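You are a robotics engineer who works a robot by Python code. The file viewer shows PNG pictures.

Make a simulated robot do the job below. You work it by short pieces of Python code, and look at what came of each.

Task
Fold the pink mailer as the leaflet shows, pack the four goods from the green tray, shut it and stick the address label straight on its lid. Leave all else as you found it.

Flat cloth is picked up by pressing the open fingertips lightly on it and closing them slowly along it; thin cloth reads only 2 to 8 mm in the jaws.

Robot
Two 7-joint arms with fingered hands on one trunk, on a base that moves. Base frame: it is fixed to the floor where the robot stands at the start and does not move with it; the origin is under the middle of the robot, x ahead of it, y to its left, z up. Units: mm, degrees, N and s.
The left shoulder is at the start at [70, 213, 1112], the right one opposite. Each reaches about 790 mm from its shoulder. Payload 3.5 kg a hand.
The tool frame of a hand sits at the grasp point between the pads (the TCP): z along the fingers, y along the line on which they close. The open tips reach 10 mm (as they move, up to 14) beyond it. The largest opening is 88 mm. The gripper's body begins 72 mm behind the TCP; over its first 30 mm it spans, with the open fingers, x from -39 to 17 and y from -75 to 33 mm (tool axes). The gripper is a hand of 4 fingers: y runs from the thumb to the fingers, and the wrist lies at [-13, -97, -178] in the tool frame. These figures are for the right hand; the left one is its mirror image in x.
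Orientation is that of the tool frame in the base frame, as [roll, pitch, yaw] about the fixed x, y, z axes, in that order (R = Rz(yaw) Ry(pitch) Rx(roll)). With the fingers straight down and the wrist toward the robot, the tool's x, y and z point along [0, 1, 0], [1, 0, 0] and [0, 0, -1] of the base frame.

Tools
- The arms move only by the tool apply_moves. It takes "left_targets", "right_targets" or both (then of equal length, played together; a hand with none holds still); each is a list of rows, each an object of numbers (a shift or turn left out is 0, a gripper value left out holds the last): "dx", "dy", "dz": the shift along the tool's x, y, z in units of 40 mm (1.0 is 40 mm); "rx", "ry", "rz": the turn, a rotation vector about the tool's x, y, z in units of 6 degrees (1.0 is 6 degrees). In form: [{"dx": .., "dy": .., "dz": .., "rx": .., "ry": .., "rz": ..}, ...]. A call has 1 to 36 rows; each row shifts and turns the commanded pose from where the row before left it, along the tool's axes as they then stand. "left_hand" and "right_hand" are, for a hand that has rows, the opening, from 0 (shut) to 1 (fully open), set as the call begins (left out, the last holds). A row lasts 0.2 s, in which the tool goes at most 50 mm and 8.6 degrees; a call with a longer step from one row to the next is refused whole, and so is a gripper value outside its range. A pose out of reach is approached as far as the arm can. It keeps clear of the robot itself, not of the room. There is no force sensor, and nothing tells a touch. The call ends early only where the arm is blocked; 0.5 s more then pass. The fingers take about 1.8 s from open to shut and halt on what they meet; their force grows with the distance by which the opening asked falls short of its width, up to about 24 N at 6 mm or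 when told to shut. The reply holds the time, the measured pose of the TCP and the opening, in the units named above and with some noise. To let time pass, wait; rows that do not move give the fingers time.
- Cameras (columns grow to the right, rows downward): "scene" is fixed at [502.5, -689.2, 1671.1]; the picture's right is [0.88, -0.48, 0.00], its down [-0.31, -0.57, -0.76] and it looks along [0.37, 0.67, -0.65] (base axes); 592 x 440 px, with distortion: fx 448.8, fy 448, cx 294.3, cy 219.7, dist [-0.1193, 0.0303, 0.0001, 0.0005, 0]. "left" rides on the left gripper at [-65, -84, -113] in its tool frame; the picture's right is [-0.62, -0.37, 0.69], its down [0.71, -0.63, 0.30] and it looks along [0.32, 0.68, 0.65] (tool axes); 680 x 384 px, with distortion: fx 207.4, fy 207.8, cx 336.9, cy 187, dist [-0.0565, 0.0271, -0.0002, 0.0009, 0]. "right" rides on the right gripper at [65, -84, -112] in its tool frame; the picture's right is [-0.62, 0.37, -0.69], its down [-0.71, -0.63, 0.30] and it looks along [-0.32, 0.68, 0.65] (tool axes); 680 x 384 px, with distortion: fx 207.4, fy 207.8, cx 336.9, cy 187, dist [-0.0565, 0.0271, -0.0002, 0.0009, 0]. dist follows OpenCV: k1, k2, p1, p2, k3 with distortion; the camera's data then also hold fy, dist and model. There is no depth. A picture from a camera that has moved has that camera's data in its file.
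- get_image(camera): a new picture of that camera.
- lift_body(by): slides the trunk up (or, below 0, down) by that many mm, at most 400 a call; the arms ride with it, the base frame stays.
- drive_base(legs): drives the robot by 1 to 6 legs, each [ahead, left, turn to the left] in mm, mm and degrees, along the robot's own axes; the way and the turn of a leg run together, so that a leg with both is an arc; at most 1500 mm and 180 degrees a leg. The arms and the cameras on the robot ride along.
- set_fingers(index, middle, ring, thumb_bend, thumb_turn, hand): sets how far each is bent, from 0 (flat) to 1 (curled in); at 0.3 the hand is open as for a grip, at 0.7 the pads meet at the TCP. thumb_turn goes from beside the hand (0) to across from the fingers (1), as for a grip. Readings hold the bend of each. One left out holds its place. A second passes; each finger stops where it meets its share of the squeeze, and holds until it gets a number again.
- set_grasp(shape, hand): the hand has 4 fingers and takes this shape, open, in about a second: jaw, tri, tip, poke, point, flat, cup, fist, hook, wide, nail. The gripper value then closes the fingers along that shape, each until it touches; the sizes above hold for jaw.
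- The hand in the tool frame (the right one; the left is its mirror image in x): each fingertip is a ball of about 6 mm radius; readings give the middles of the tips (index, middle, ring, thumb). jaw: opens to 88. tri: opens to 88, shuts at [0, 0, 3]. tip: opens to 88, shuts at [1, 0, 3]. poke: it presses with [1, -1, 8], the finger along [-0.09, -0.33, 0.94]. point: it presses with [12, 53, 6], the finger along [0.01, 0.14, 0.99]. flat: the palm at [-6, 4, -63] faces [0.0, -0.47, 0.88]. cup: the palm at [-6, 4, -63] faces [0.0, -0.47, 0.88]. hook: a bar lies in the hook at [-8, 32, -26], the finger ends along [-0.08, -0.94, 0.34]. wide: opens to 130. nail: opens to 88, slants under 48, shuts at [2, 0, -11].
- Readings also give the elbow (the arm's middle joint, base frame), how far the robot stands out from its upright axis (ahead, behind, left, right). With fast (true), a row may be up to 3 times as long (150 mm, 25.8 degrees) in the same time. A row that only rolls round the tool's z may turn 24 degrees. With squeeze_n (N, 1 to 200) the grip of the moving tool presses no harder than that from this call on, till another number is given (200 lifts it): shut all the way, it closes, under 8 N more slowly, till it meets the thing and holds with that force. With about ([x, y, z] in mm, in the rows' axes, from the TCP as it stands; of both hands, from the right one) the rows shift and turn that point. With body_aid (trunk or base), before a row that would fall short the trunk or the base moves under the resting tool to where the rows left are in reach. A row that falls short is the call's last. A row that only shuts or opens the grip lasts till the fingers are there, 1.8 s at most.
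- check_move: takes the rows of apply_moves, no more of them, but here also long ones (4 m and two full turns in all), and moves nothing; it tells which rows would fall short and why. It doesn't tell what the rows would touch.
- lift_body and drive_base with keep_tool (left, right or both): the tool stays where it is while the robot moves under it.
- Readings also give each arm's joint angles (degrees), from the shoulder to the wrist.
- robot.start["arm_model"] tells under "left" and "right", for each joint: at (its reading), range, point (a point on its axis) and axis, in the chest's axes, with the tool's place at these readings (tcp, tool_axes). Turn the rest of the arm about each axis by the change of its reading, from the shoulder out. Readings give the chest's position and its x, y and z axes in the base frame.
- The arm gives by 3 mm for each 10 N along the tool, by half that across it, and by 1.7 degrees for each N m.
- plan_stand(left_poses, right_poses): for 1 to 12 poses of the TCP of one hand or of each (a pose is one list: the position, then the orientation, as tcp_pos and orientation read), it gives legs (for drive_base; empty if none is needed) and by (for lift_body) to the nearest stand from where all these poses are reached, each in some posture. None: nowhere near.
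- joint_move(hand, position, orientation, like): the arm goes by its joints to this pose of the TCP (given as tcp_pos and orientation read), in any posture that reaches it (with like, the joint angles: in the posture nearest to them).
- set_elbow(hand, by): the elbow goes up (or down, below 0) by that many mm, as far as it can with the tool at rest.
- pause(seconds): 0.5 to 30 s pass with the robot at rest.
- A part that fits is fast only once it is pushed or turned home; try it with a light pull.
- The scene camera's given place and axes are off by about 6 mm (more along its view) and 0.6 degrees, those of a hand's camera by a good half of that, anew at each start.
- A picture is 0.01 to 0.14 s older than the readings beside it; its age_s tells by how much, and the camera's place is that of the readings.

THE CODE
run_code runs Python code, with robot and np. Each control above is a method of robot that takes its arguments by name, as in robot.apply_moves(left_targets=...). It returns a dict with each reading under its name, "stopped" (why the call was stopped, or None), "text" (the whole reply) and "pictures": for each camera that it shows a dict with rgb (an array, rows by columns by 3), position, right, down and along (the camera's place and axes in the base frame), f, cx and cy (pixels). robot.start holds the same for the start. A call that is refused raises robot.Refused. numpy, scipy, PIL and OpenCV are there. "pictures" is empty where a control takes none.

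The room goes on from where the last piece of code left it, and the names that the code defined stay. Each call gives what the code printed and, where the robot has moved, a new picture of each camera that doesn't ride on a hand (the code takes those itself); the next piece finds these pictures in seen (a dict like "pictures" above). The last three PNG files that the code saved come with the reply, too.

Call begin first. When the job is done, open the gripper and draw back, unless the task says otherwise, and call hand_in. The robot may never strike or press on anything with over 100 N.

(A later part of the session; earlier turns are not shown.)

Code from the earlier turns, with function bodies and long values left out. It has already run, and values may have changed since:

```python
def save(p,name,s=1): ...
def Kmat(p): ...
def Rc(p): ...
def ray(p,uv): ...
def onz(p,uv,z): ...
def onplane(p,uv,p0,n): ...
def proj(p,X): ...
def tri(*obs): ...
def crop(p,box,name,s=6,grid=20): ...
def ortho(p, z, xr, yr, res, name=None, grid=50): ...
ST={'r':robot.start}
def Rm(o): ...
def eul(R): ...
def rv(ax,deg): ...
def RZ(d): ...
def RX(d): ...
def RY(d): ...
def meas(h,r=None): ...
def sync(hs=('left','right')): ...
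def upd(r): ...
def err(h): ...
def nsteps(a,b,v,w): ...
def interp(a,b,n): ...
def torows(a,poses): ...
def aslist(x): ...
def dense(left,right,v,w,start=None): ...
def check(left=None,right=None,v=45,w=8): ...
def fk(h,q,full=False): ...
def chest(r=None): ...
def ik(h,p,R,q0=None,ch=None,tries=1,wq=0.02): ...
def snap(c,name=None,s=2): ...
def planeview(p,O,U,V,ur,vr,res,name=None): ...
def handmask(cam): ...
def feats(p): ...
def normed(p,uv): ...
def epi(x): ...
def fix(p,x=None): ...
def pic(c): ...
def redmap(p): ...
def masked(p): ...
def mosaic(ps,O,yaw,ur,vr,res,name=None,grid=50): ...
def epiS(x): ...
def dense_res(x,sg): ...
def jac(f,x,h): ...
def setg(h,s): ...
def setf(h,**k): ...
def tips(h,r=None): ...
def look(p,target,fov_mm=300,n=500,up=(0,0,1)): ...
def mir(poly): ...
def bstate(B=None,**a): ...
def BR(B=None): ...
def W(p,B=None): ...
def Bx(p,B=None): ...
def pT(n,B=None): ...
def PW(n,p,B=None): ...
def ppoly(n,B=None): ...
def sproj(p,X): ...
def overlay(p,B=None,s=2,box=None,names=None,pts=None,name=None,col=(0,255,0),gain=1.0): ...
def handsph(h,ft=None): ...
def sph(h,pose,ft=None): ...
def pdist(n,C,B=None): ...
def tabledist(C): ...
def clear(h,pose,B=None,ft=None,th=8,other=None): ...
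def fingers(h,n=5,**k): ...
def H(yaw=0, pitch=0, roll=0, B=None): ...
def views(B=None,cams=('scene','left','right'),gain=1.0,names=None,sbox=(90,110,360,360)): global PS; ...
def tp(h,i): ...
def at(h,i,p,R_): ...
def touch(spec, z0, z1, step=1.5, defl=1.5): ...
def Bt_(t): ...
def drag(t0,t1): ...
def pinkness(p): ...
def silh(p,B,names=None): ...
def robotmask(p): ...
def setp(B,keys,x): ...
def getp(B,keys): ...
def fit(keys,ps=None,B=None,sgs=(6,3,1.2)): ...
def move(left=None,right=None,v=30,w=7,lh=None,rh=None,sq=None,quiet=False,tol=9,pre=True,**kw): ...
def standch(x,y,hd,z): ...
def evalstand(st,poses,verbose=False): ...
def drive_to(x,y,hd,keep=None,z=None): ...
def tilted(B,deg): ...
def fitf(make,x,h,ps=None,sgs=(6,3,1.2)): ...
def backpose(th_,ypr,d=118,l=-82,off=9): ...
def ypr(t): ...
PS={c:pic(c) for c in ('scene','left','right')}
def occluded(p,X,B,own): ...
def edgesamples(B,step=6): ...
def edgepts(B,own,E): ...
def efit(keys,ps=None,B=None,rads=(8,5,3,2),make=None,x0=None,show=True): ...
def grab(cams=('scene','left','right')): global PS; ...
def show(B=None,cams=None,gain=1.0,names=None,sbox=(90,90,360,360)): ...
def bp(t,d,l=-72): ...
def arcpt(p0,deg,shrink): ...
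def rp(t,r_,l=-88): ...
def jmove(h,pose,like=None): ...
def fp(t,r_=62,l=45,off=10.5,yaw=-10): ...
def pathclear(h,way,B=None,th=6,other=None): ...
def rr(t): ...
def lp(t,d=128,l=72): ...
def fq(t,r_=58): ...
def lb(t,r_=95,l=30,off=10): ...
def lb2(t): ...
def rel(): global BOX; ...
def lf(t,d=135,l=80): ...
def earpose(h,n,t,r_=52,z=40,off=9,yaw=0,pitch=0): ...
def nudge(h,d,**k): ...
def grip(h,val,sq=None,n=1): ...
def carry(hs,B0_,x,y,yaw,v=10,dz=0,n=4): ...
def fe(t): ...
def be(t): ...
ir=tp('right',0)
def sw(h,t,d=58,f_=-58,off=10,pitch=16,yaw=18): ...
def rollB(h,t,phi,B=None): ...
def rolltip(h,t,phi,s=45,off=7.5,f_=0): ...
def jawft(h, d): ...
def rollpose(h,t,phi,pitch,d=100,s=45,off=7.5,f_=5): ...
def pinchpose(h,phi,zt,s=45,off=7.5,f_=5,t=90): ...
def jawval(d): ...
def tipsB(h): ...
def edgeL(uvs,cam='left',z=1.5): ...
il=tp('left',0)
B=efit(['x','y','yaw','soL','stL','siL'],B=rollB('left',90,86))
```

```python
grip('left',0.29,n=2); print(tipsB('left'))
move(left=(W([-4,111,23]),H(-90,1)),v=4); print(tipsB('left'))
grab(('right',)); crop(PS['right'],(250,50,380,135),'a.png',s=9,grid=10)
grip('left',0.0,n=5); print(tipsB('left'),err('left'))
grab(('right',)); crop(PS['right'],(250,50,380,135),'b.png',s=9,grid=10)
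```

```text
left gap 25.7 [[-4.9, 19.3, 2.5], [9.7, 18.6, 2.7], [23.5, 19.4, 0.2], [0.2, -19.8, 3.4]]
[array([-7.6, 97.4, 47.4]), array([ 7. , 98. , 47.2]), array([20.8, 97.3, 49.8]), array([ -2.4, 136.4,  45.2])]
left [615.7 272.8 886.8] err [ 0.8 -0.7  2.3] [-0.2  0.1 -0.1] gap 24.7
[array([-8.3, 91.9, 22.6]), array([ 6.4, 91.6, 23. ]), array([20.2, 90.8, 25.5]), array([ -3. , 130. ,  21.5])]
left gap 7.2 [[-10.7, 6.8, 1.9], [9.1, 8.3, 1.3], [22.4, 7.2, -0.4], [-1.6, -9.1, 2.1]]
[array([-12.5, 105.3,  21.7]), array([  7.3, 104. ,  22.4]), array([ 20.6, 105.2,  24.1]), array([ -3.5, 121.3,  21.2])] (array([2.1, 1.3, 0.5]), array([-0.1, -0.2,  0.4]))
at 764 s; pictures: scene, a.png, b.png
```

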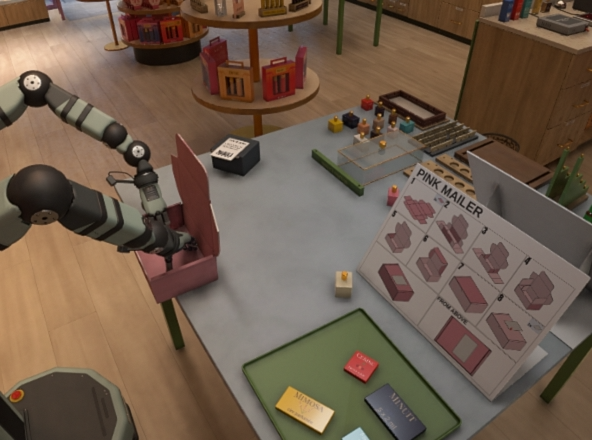

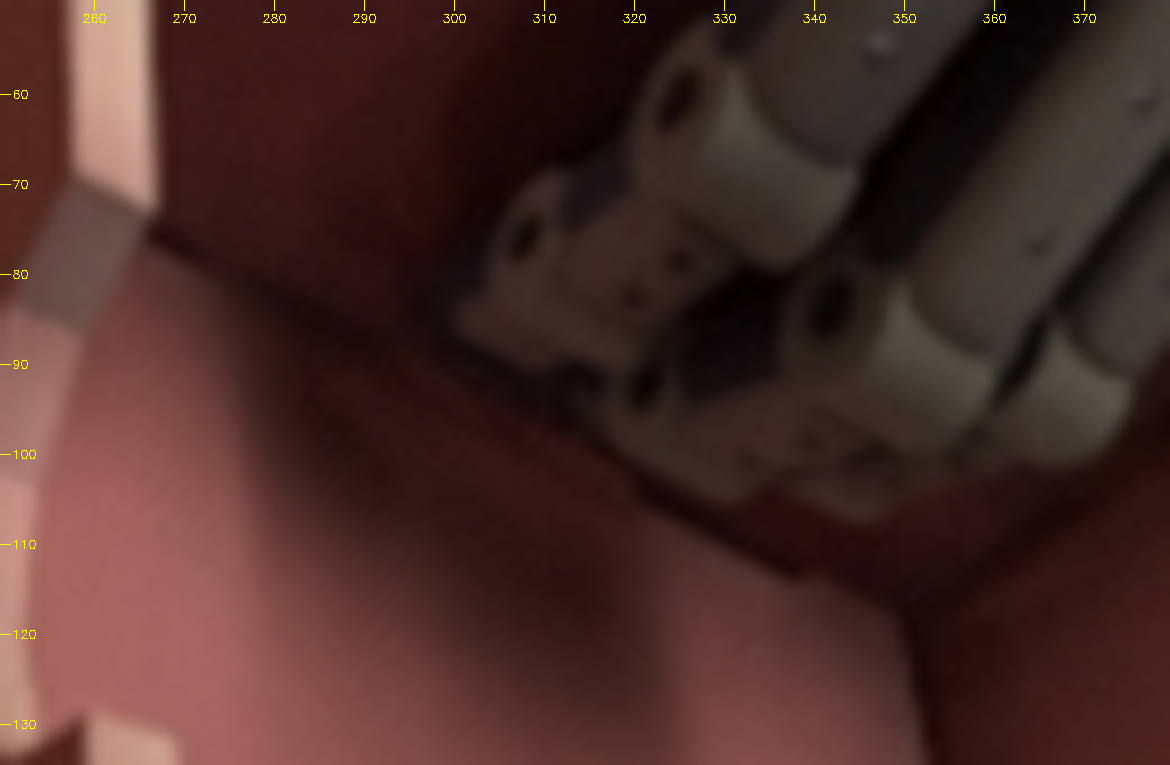

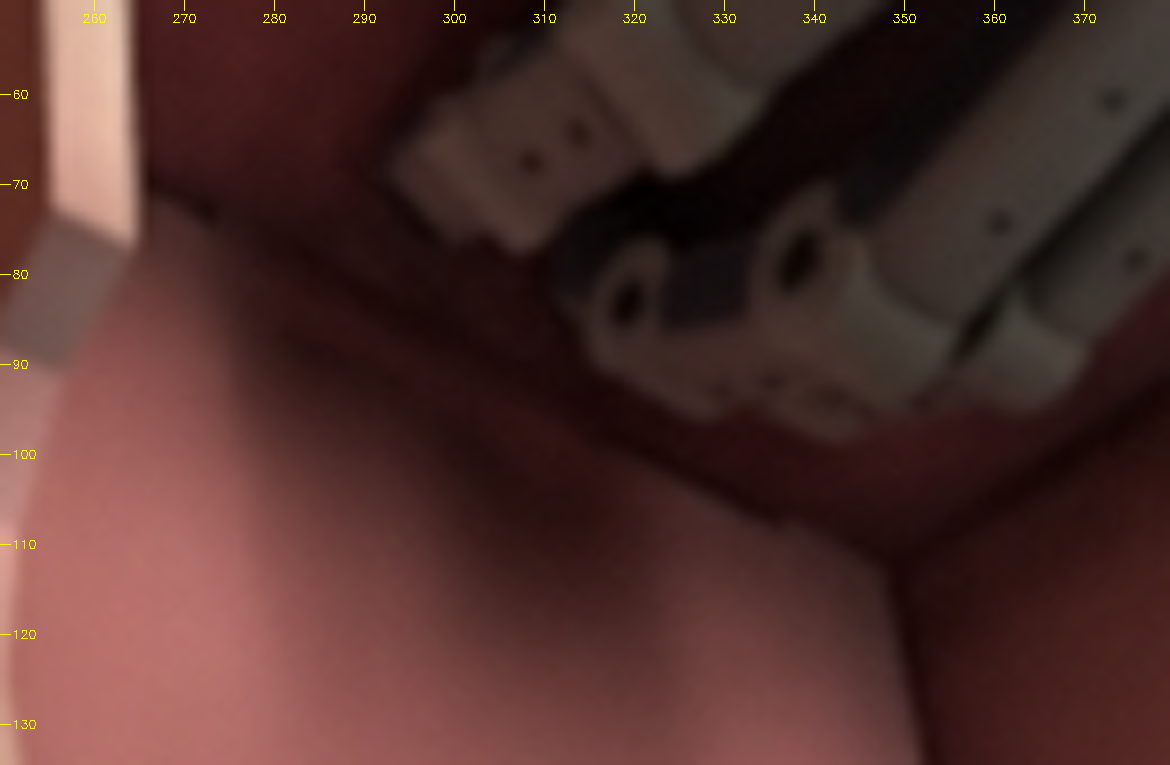

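```python
grip('left',0.45,n=2)
move(left=[(W([-4,113,60]),H(-90,1)),(W([-10,116,115]),H(-90,1)),(W([-50,130,150]),H(-55,0))],v=18)
grab(('right',)); crop(PS['right'],(250,50,380,135),'d.png',s=9,grid=10)
move(right=[(W([11,-26,25]),H(48,0)),(W([0,-30,110]),H(48,0)),(W([-50,-110,150]),H(55,0))],v=20,tol=13)
grab()
BOX=bstate(soL=90,stL=90,siL=90,feL=90,beL=90,front=89,back=87,lid=1)
BOX=efit(['x','y','yaw','back','lid','soL','soR','duR','duL'],B=BOX)
save(PS['left'],'a.png',s=2);save(PS['right'],'b.png',s=2); crop(PS['scene'],(100,110,260,320),'c.png',s=5)
```

```text
left gap 39.6 [[-5.4, 26.0, 2.8], [9.1, 26.2, 2.8], [23.0, 25.1, 0.2], [-1.0, -26.0, 1.4]]
left [ 567.3  293.4 1014.8] err [-1.2  1.8  3.3] [-0.1 -0.3  0.3] gap 39.6
right [ 571.3   51.3 1011.1] err [-2.  -0.4 -0.4] [-0.2 -0.1  0.4] gap 82.7
x=621.7(0.3) y=161.6(0.5) yaw=1.4(0.2) back=85.3(1.0) lid=2.4(1.3) soL=89.6(0.6) soR=88.8(0.6) duR=11.5(1.4) duL=-0.9(1.8) n 864 med 0.46
at 777 s; pictures: scene, a.png, b.png, c.png
```

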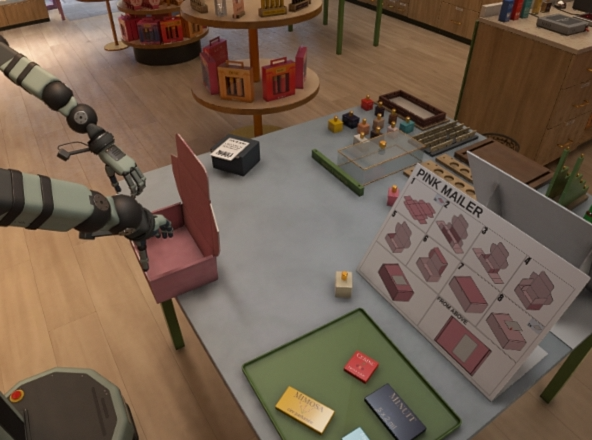

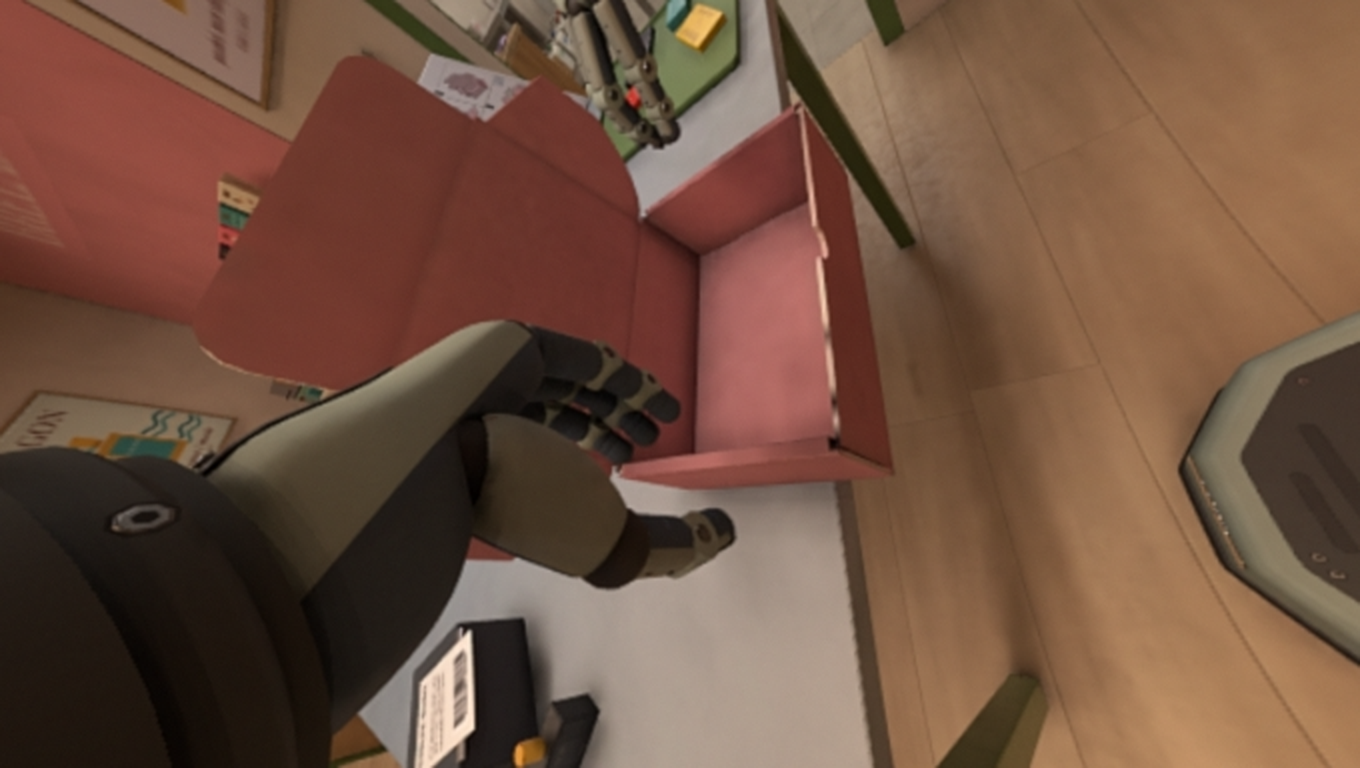

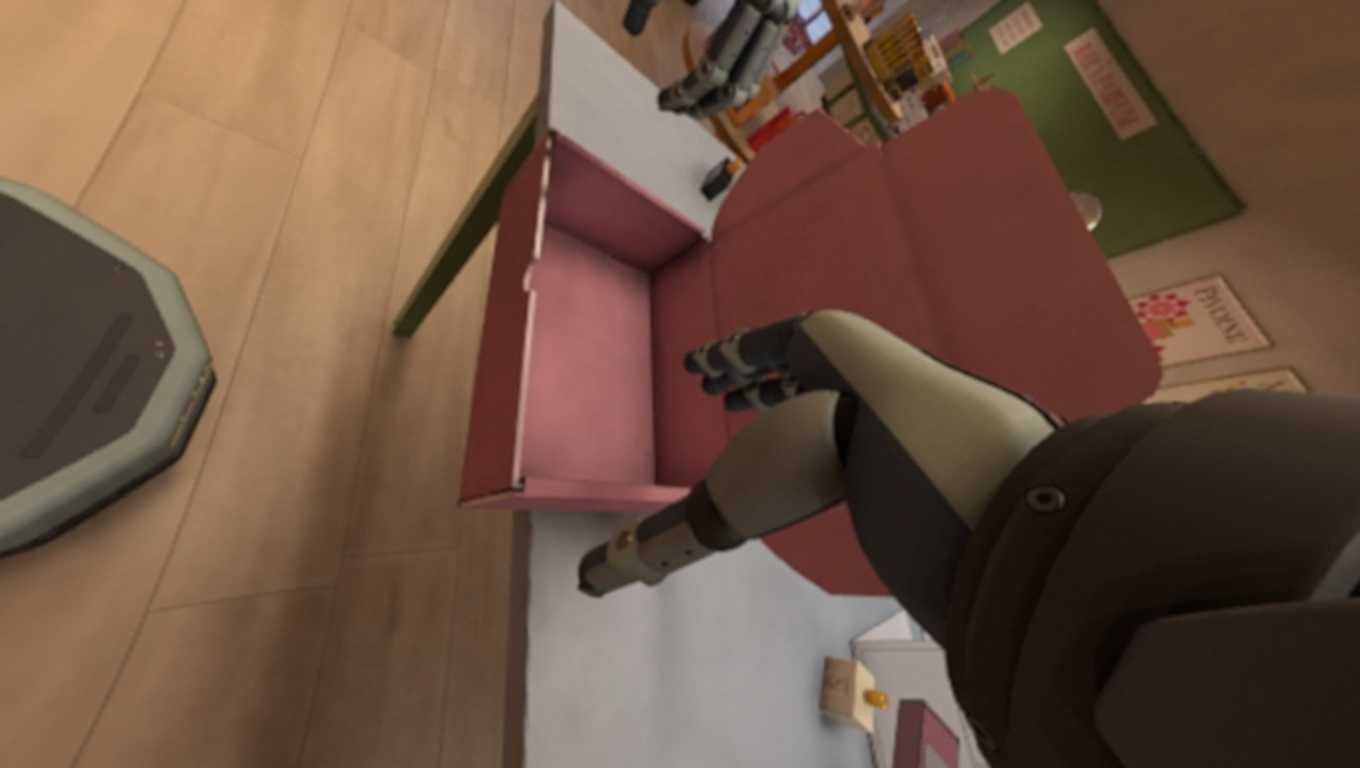

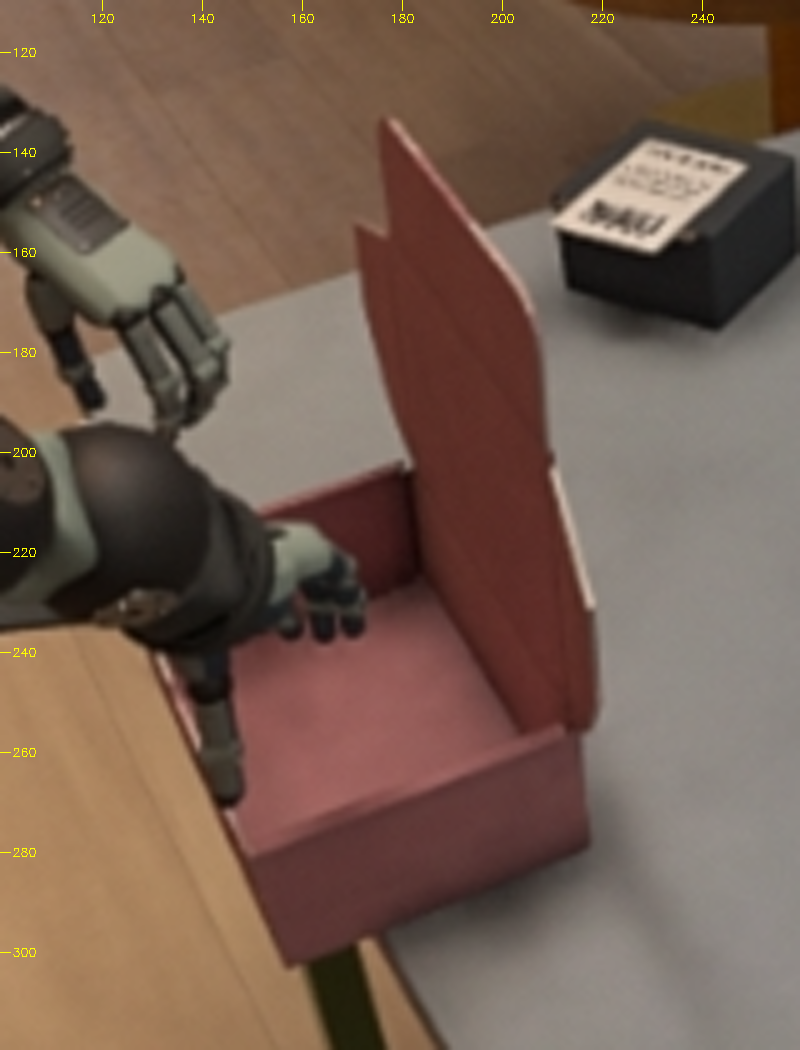

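View /tmp/d.png

```text
The path /tmp/d.png does not exist. Please provide a valid path.
```

```python
import os; print(os.getcwd())
BOX=bstate(back=87,lid=.7,soL=90,soR=90,duL=0)
def dustpose(h,a,s=75,d=57,off=8,yaw=75,pitch=20,B=None):
    sg=1 if h=='left' else -1; n='du'+('L' if sg==1 else 'R')
    return at(h,(ir if h=='right' else il),PW(n,[156+s,sg*(108+d),-off],bstate(B,**{n:a})),H(-yaw*sg,pitch))
def pft(h):
    f=np.array([[8,80,-20],[-8,-3,-40],[-21,-6,-46],[5,-3,-33.]]); return f*([1,1,1] if h=='right' else [-1,1,1])
LH=(W([16,-25,1]),H(-48,0))
print(clear('left',LH,bstate(duR=120)))
Pd=[]
for a,y in [(-10,85),(10,85),(30,80),(60,70),(90,60),(120,50)]:
    p=dustpose('right',a,yaw=y); Pd.append(('right',p)); print(a,Bx(p[0]).round(),clear('right',p,bstate(duR=a),ft=pft('right'),other=(LH,None)))
res=[]
for x in (100,150,200):
  for y in (60,130,200):
    for hd in (0,15):
      for z in (1170,1240):
        res.append((round(evalstand((x,y,hd,z),[Pd[0],Pd[3],Pd[-1],('left',LH)])),x,y,hd,z))
print(sorted(res)[::-1][:8])
from PIL import Image
Image.open('d.png').save('a.png')
```

```text
/workdir/runs/start0
{'base': ('thumb', -6.4), 'table': ('index', -6.0)}
-10 [ 104. -231.  109.] {'duR': ('index', -3.2)}
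10 [  85. -234.  110.] {'duR': ('index', 0.4)}
30 [  59. -230.  110.] {'duR': ('index', 0.7)}
60 [  23. -210.  111.] {'duR': ('index', 0.6)}
90 [   0. -179.  112.] {'duR': ('index', 0.5)}
120 [  -6. -144.  112.] {'duR': ('index', 0.4)}
[(24, 150, 60, 0, 1240), (23, 150, 130, 0, 1240), (23, 100, 60, 15, 1240), (21, 150, 200, 0, 1240), (21, 150, 200, 0, 1170), (20, 100, 60, 0, 1170), (19, 150, 60, 0, 1170), (18, 150, 130, 0, 1170)]
at 777 s; pictures: a.png
```

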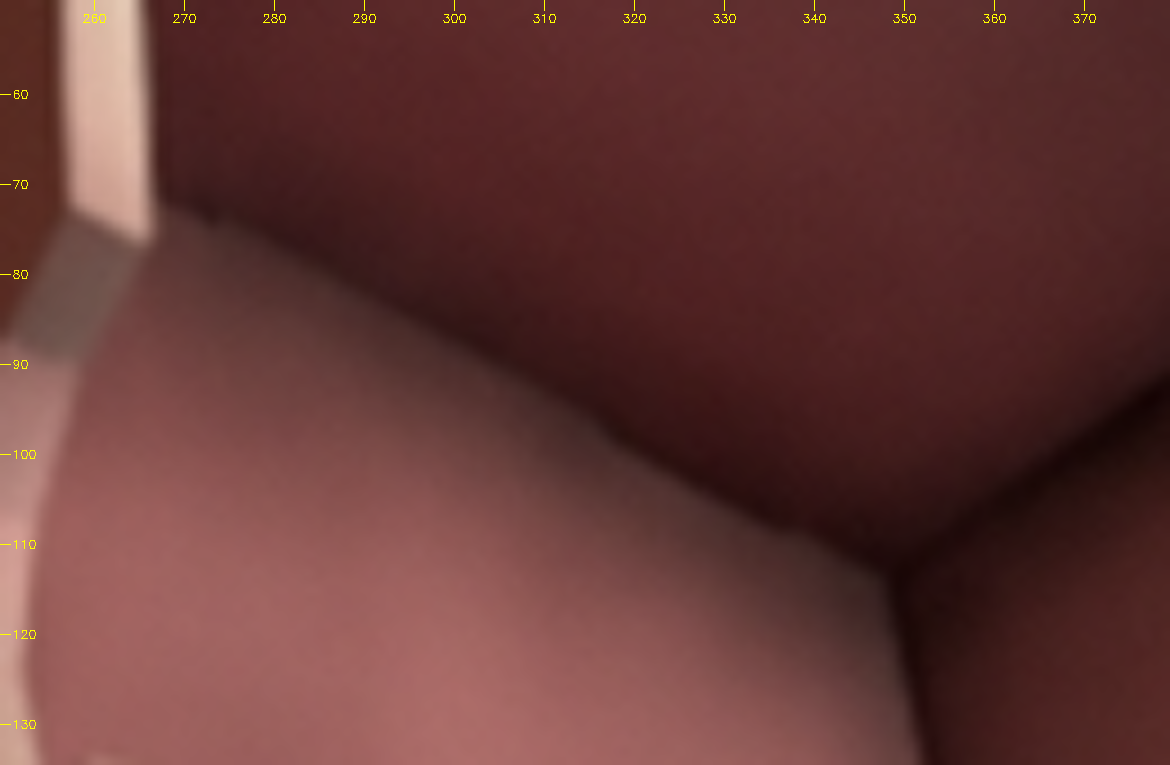

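```python
Pd=[('right',dustpose('right',a,yaw=y,pitch=12)) for a,y in [(-5,85),(60,72),(120,60)]]
res=[]
for x in (130,170,210):
  for y in (20,80,140):
    for hd in (0,12):
      for z in (1200,1260):
        res.append((round(evalstand((x,y,hd,z),Pd+[('left',LH)])),x,y,hd,z))
print(sorted(res)[::-1][:8])
b=sorted(res)[::-1][0]; evalstand(b[1:],Pd+[('left',LH)],verbose=True)
```

```text
[(35, 130, 20, 0, 1260), (35, 130, 20, 0, 1200), (33, 130, 140, 0, 1200), (33, 130, 80, 0, 1200), (32, 130, 80, 0, 1260), (29, 170, 20, 0, 1260), (28, 170, 140, 0, 1260), (27, 170, 80, 0, 1260)]
right [ 97.8  18.9  30.7  54.9 -24.3 -49.7 -80.2] 0.0 35
right [113.4  25.2  24.7  94.1 -17.2 -17.6 -81.4] 0.0 48
right [114.7  19.7  30.1 105.7 -10.4   5.4 -70.6] 0.0 38
left [ 97.3  29.   35.   95.4   2.9   8.6 -74.4] 0.0 49
at 777 s; pictures: none, as the robot has not moved
```

```python
move(left=(W([-10,20,140]),H(-48,0)),right=(W([-20,-230,150]),H(70,8)),lh=1.0,v=25)
drive_to(130,110,0,keep='both',z=1210)
setg('right','poke'); fingers('right',index=0.02); ir=tp('right',0)
grab(); BOX=efit(['x','y','yaw','lid','duR'],B=BOX)
LH=(W([14,-25,1]),H(-48,0))
wayL=[(W([5,-25,110]),H(-48,0)),(W([14,-25,18]),H(-48,0))]
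print(pathclear('left',wayL))
move(left=wayL,v=20); move(left=LH,v=8,tol=13)
p0=dustpose('right',-6,yaw=88,pitch=12); pm=(p0[0]+[0,-45,0],p0[1])
print(pathclear('right',[pm,p0]))
move(right=[pm,p0],v=20)
grab(); show(BOX)
```

```text
left [ 612.1  180.  1002.4] err [ 0.9 -1.4  0.9] [ 0.1 -0.2  0. ] gap 82.3
right [ 607.1  -70.1 1012. ] err [-0.1 -1.3  0.5] [-0.  0.  0.] gap 82.7
 [129.9, 108.6, 0.0] [134.8, 106.7, 1206.5] [('left', array([-0.9, -0.8, -1.4])), ('right', array([-1.4,  0.5, -0.7]))]
right [0.35, 0.93, 0.95, 1.0, 1.0] [[6.4, 42.7, 3.8], [-8.2, -2.8, -40.2], [-21.8, -5.8, -45.7], [5.0, -2.5, -34.4]]
x=620.8(0.4) y=162.5(0.3) yaw=1.2(0.2) lid=-0.4(0.3) duR=8.5(1.1) n 676 med 0.49
{}
left [635.8 137.7 880.9] err [ 0.5 -0.1  1.4] [ 0.1 -0.1  0.2] gap 82.3
left [636.7 138.6 871.3] err [1.4 0.8 8.8] [-0.6 -1.1  0. ] gap 81.0
{}
right [ 730.1  -41.9 1010.9] err [0.8 0.1 1.6] [-0.2 -0.1  0.3] gap 52.5
at 801 s; pictures: scene, a.png, b.png, c.png
```

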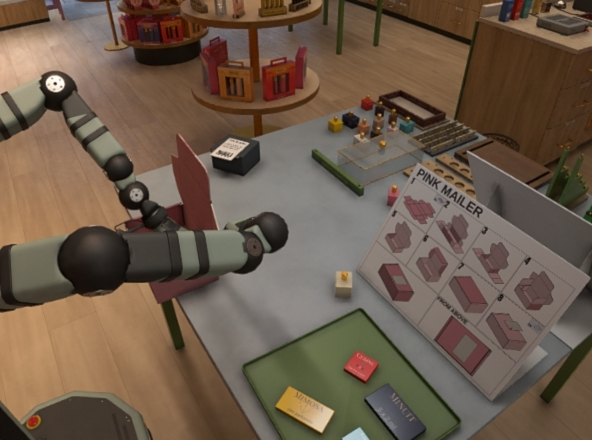

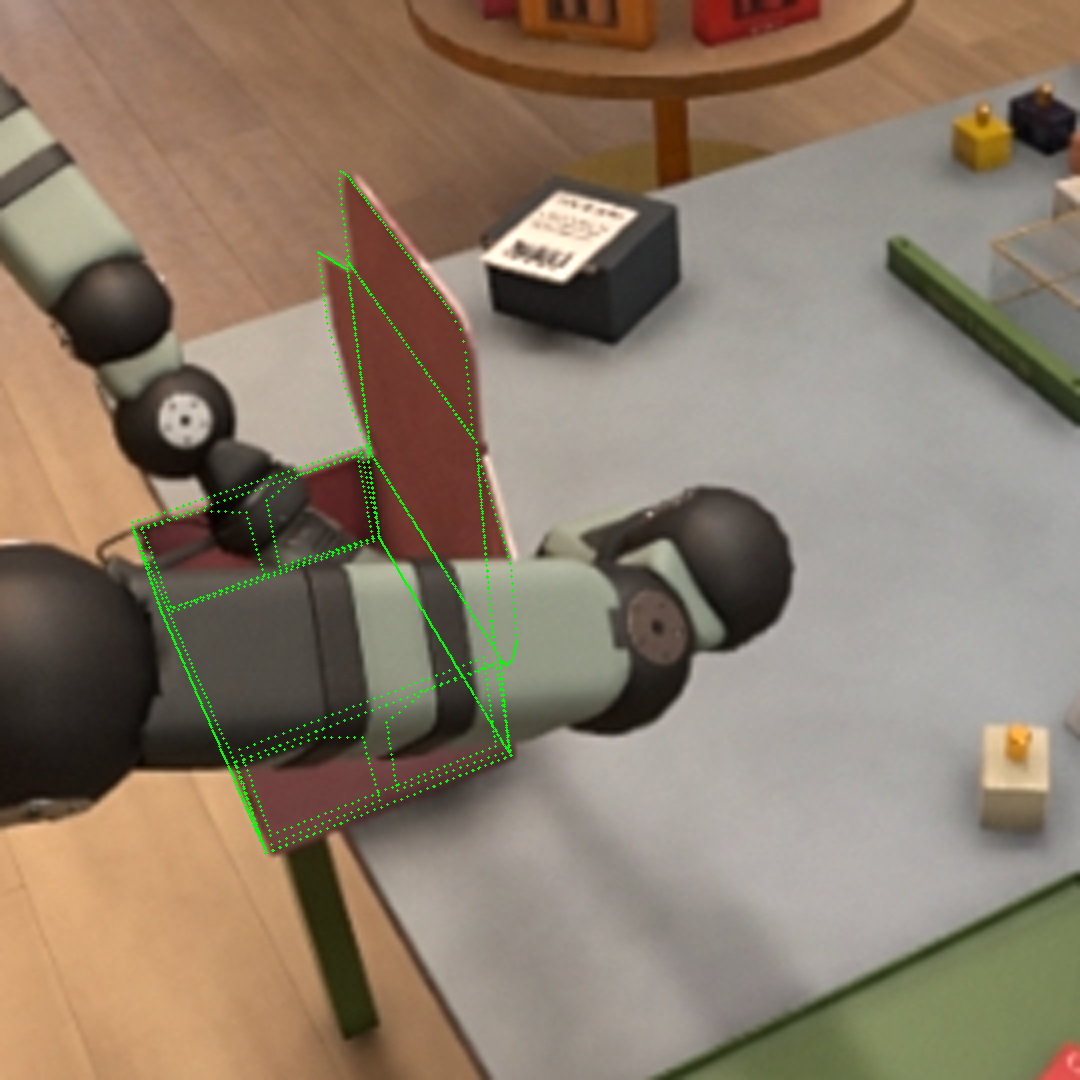

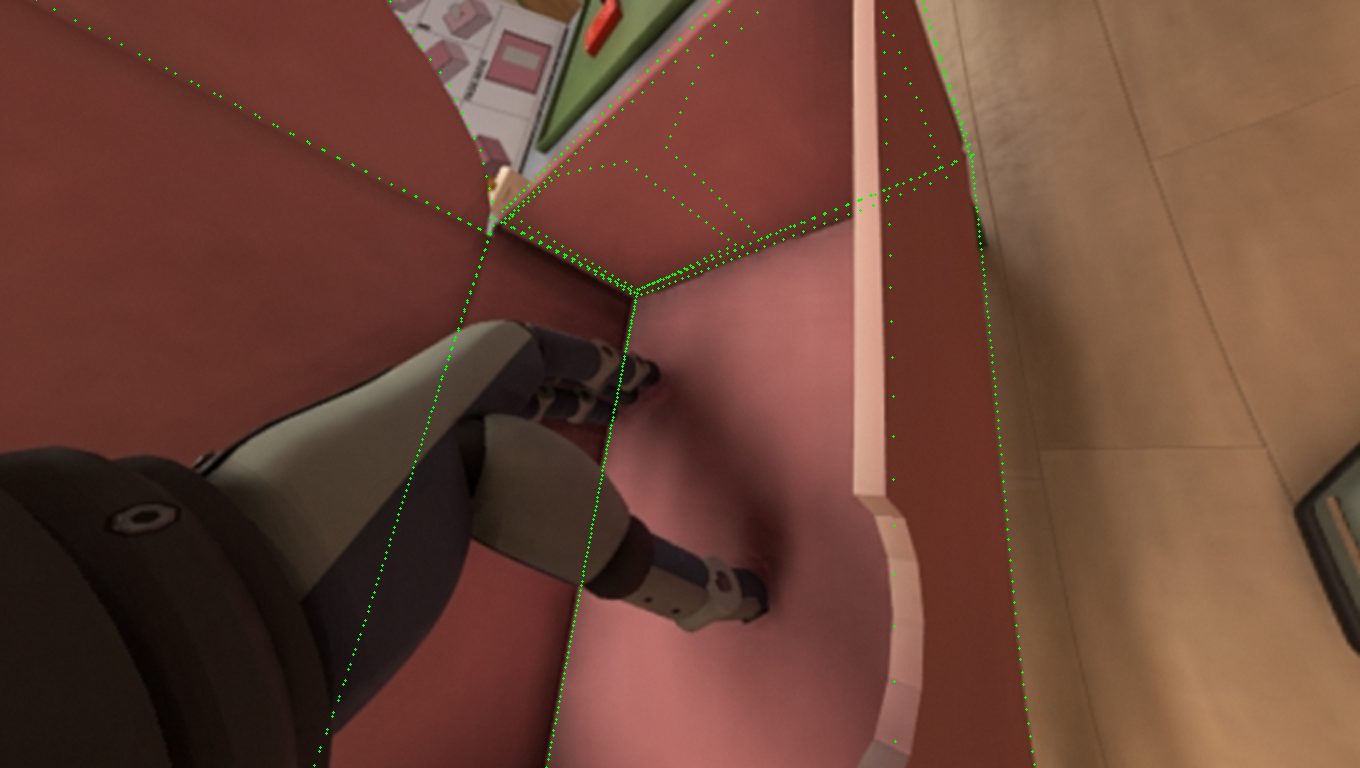

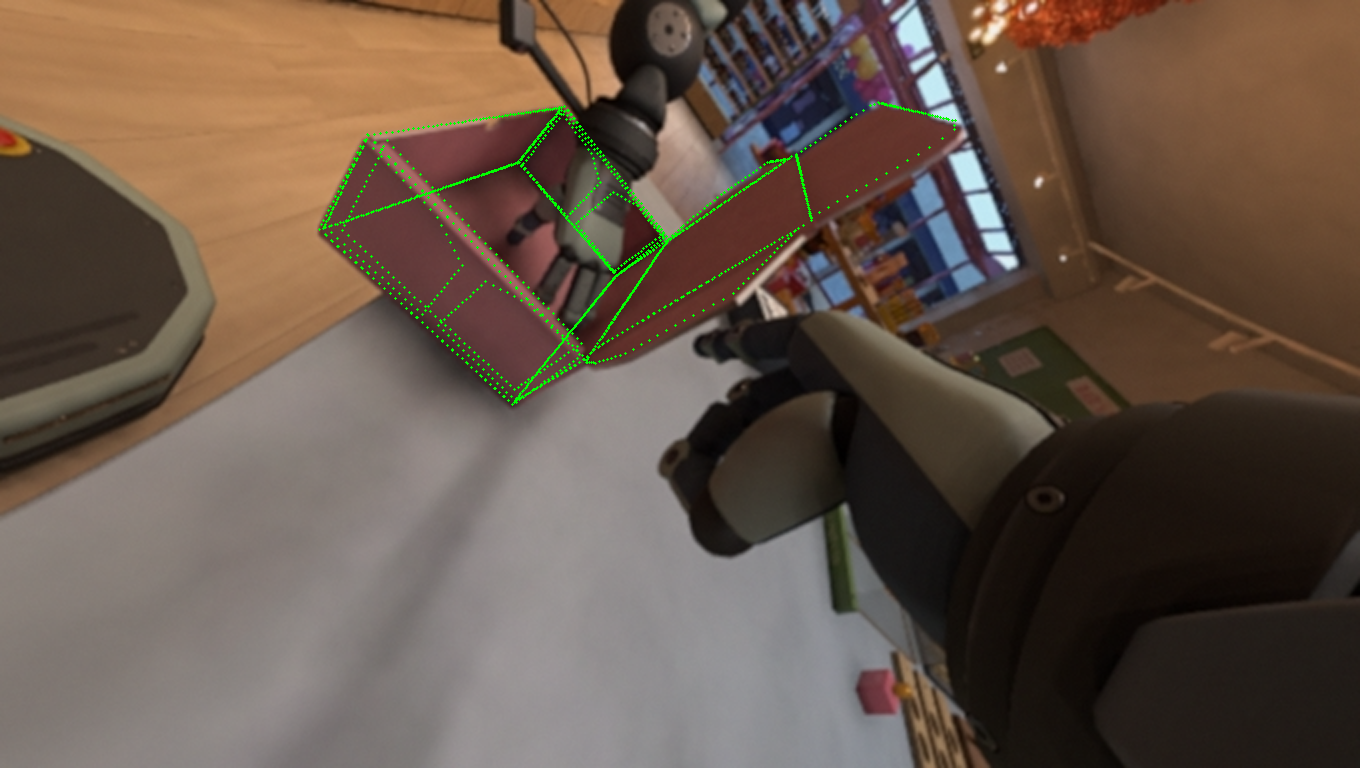

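```python
nudge('right',[0,-60,0],v=20)
for i in range(3):
    fingers('right',index=0.02)
    if ST['r']['right_bend'][0]<.06: break
ir=tp('right',0); print(ir)
assert ir[1]>75
p0=dustpose('right',-6,yaw=88,pitch=12); pm=(p0[0]+[0,-25,0],p0[1])
move(right=[pm,p0],v=20)
move(right=[dustpose('right',a,yaw=y,pitch=12) for a,y in [(5,87),(15,85),(30,82),(45,77),(60,72)]],v=7,w=3)
grab(); B=efit(['x','y','yaw','back','lid','duR'],B=bstate(duR=45,lid=8,back=89),rads=(12,8,5,3,2)); show(B)
```

```text
right [ 730.6 -103.  1009.7] err [ 1.3 -1.   0.4] [-0.1 -0.2  0.3] gap 53.7
right [0.22, 0.93, 0.95, 1.0, 1.0] [[7.3, 58.2, -1.7], [-8.2, -2.8, -40.2], [-21.8, -5.8, -45.7], [5.6, -2.3, -34.1]]
right [0.21, 0.93, 0.95, 1.0, 1.0] [[7.1, 59.8, -1.6], [-8.2, -2.8, -40.2], [-21.8, -5.8, -45.7], [5.6, -2.3, -34.1]]
right [0.21, 0.93, 0.95, 1.0, 1.0] [[7.1, 59.8, -1.6], [-8.2, -2.8, -40.2], [-21.8, -5.8, -45.7], [5.1, -1.5, -34.5]]
[ 7.1 59.8 -1.6]
Traceback (most recent call last):
  File "code112", line 7, in <module>
    assert ir[1]>75
           ^^^^^^^^
AssertionError
at 814 s; pictures: scene
```

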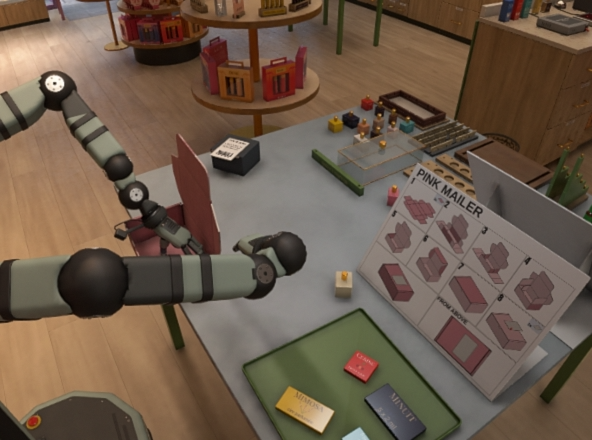

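```python
upd(robot.apply_moves(right_targets=[{}],squeeze_n=200))
for i in range(3):
    fingers('right',index=0.0)
    if ST['r']['right_bend'][0]<.06: break
ir=tp('right',0); print(ir)
p0=dustpose('right',-6,yaw=88,pitch=12); pm=(p0[0]+[0,-25,0],p0[1])
print(pathclear('right',[pm,p0]))
move(right=[pm,p0],v=20)
move(right=[dustpose('right',a,yaw=y,pitch=12) for a,y in [(5,87),(15,85),(30,82),(45,77),(60,72)]],v=7,w=3)
grab(); B=efit(['x','y','yaw','back','lid','duR'],B=bstate(duR=45,lid=8,back=89),rads=(12,8,5,3,2)); show(B)
```

```text
right [0.02, 0.93, 0.95, 1.0, 1.0] [[8.4, 77.6, -17.0], [-8.2, -2.8, -40.2], [-21.8, -5.8, -45.7], [5.1, -1.5, -34.5]]
[  8.4  77.6 -17. ]
{}
right [729.5 -70.8 982.2] err [-1.4  1.   0.5] [-0.1 -0.2  0.3] gap 69.0
right [651.3 -53.8 986.1] err [ 0.3 -2.   0.9] [ 0.3  0.1 -0.4] gap 66.9
x=624.6(0.3) y=160.2(0.6) yaw=0.5(0.2) back=95.5(1.1) lid=4.6(1.5) duR=32.5(1.4) n 483 med 0.59
at 826 s; pictures: scene, a.png, b.png, c.png
```

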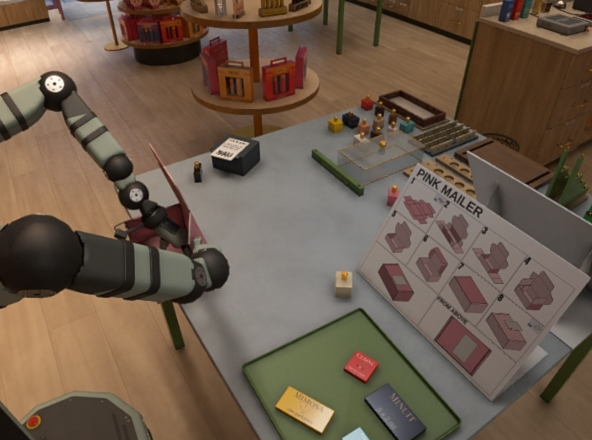

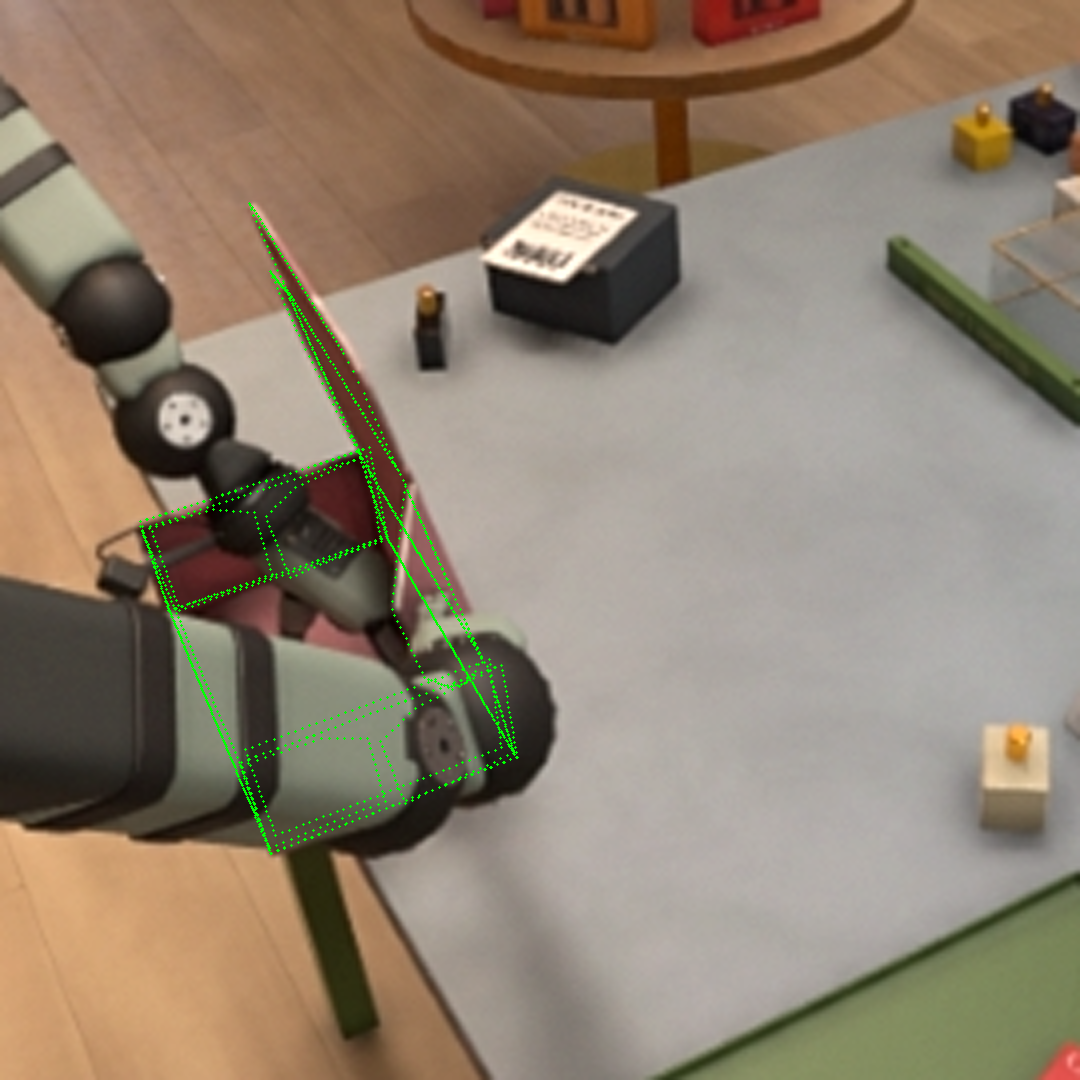

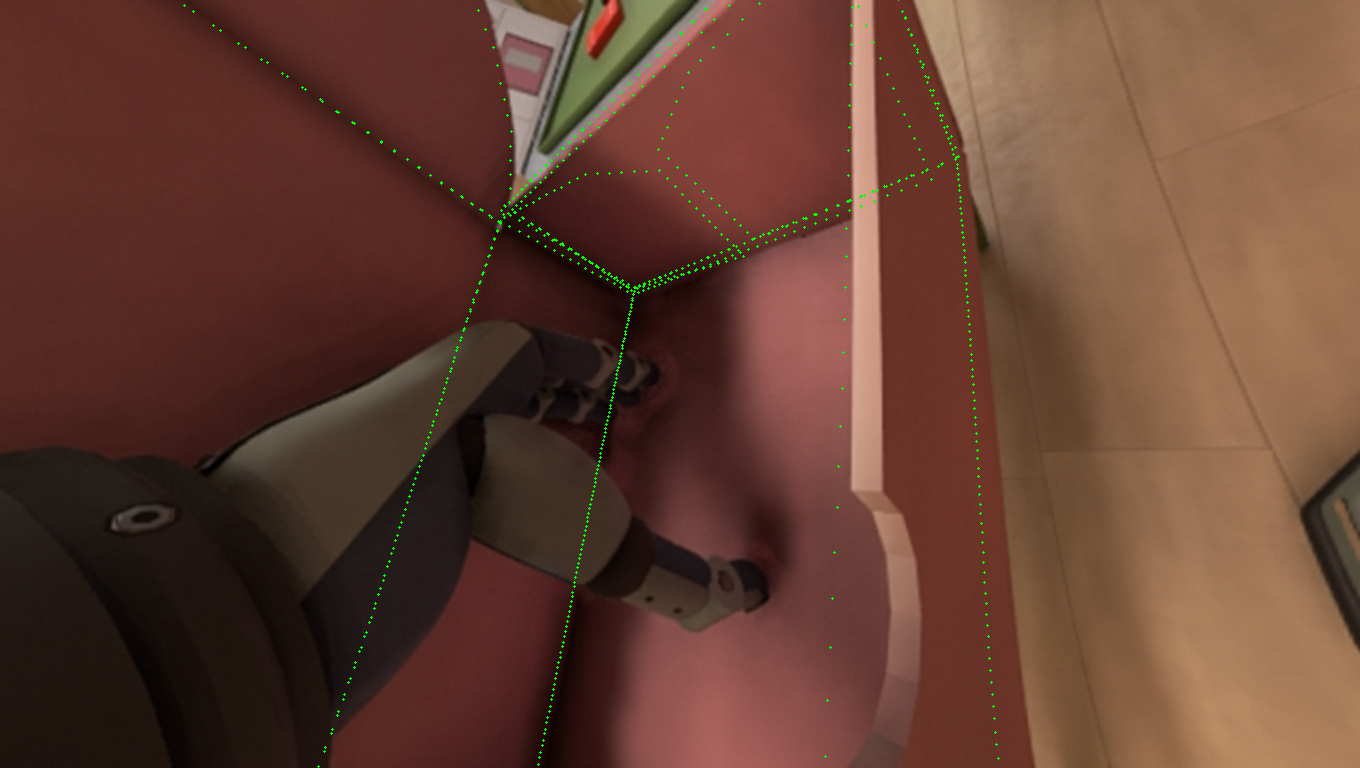

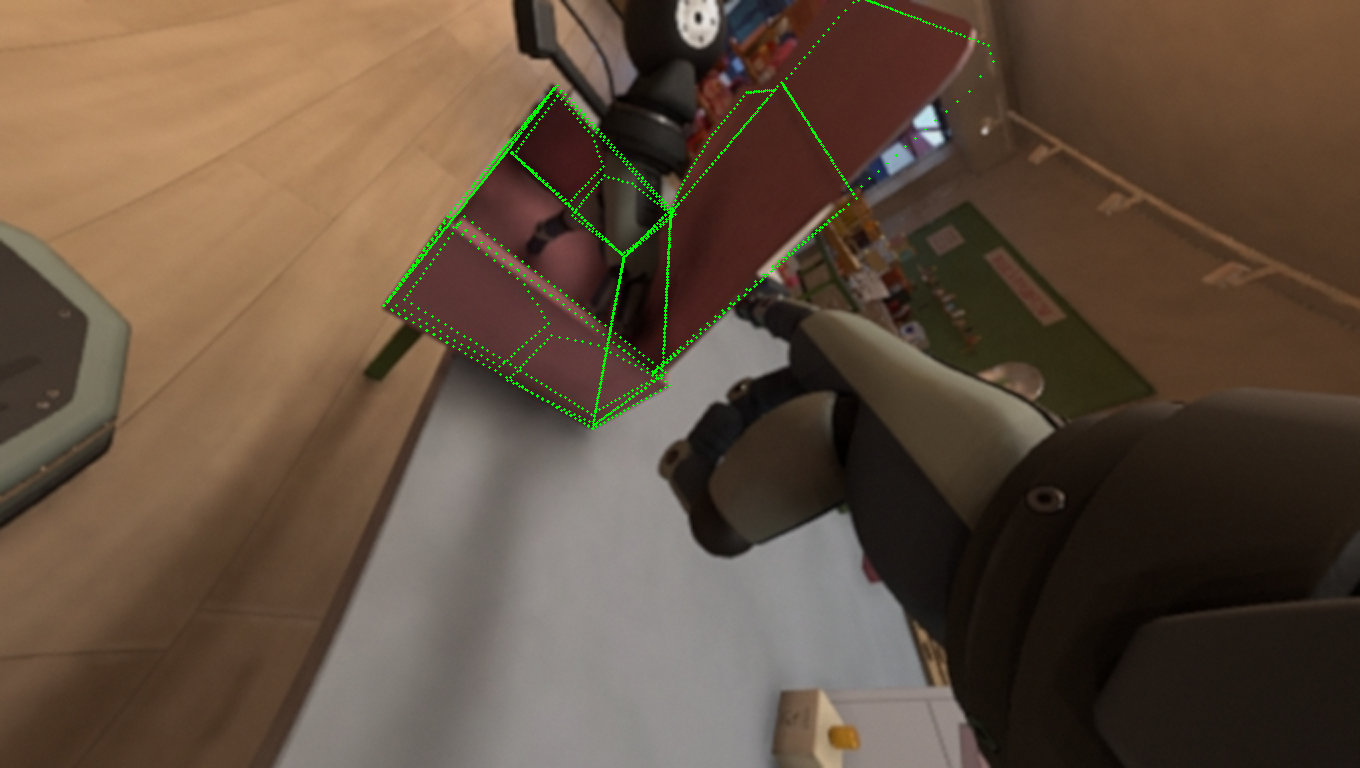

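```python
move(right=[dustpose('right',a,yaw=y,pitch=12) for a,y in [(72,70),(85,67),(98,64),(110,62)]],v=6,w=3)
grab(); B=efit(['x','y','yaw','lid','duR'],B=bstate(duR=100,lid=0,back=90),rads=(12,8,5,3,2)); show(B)
```

```text
right [629.1  -4.1 988.3] err [ 2.2 -2.8  2.5] [ 1.  -0.3 -0.9] gap 71.6
x=624.0(0.5) y=167.6(0.5) yaw=-2.2(0.3) lid=15.4(0.5) duR=72.3(2.4) n 356 med 0.73
at 833 s; pictures: scene, a.png, b.png, c.png
```

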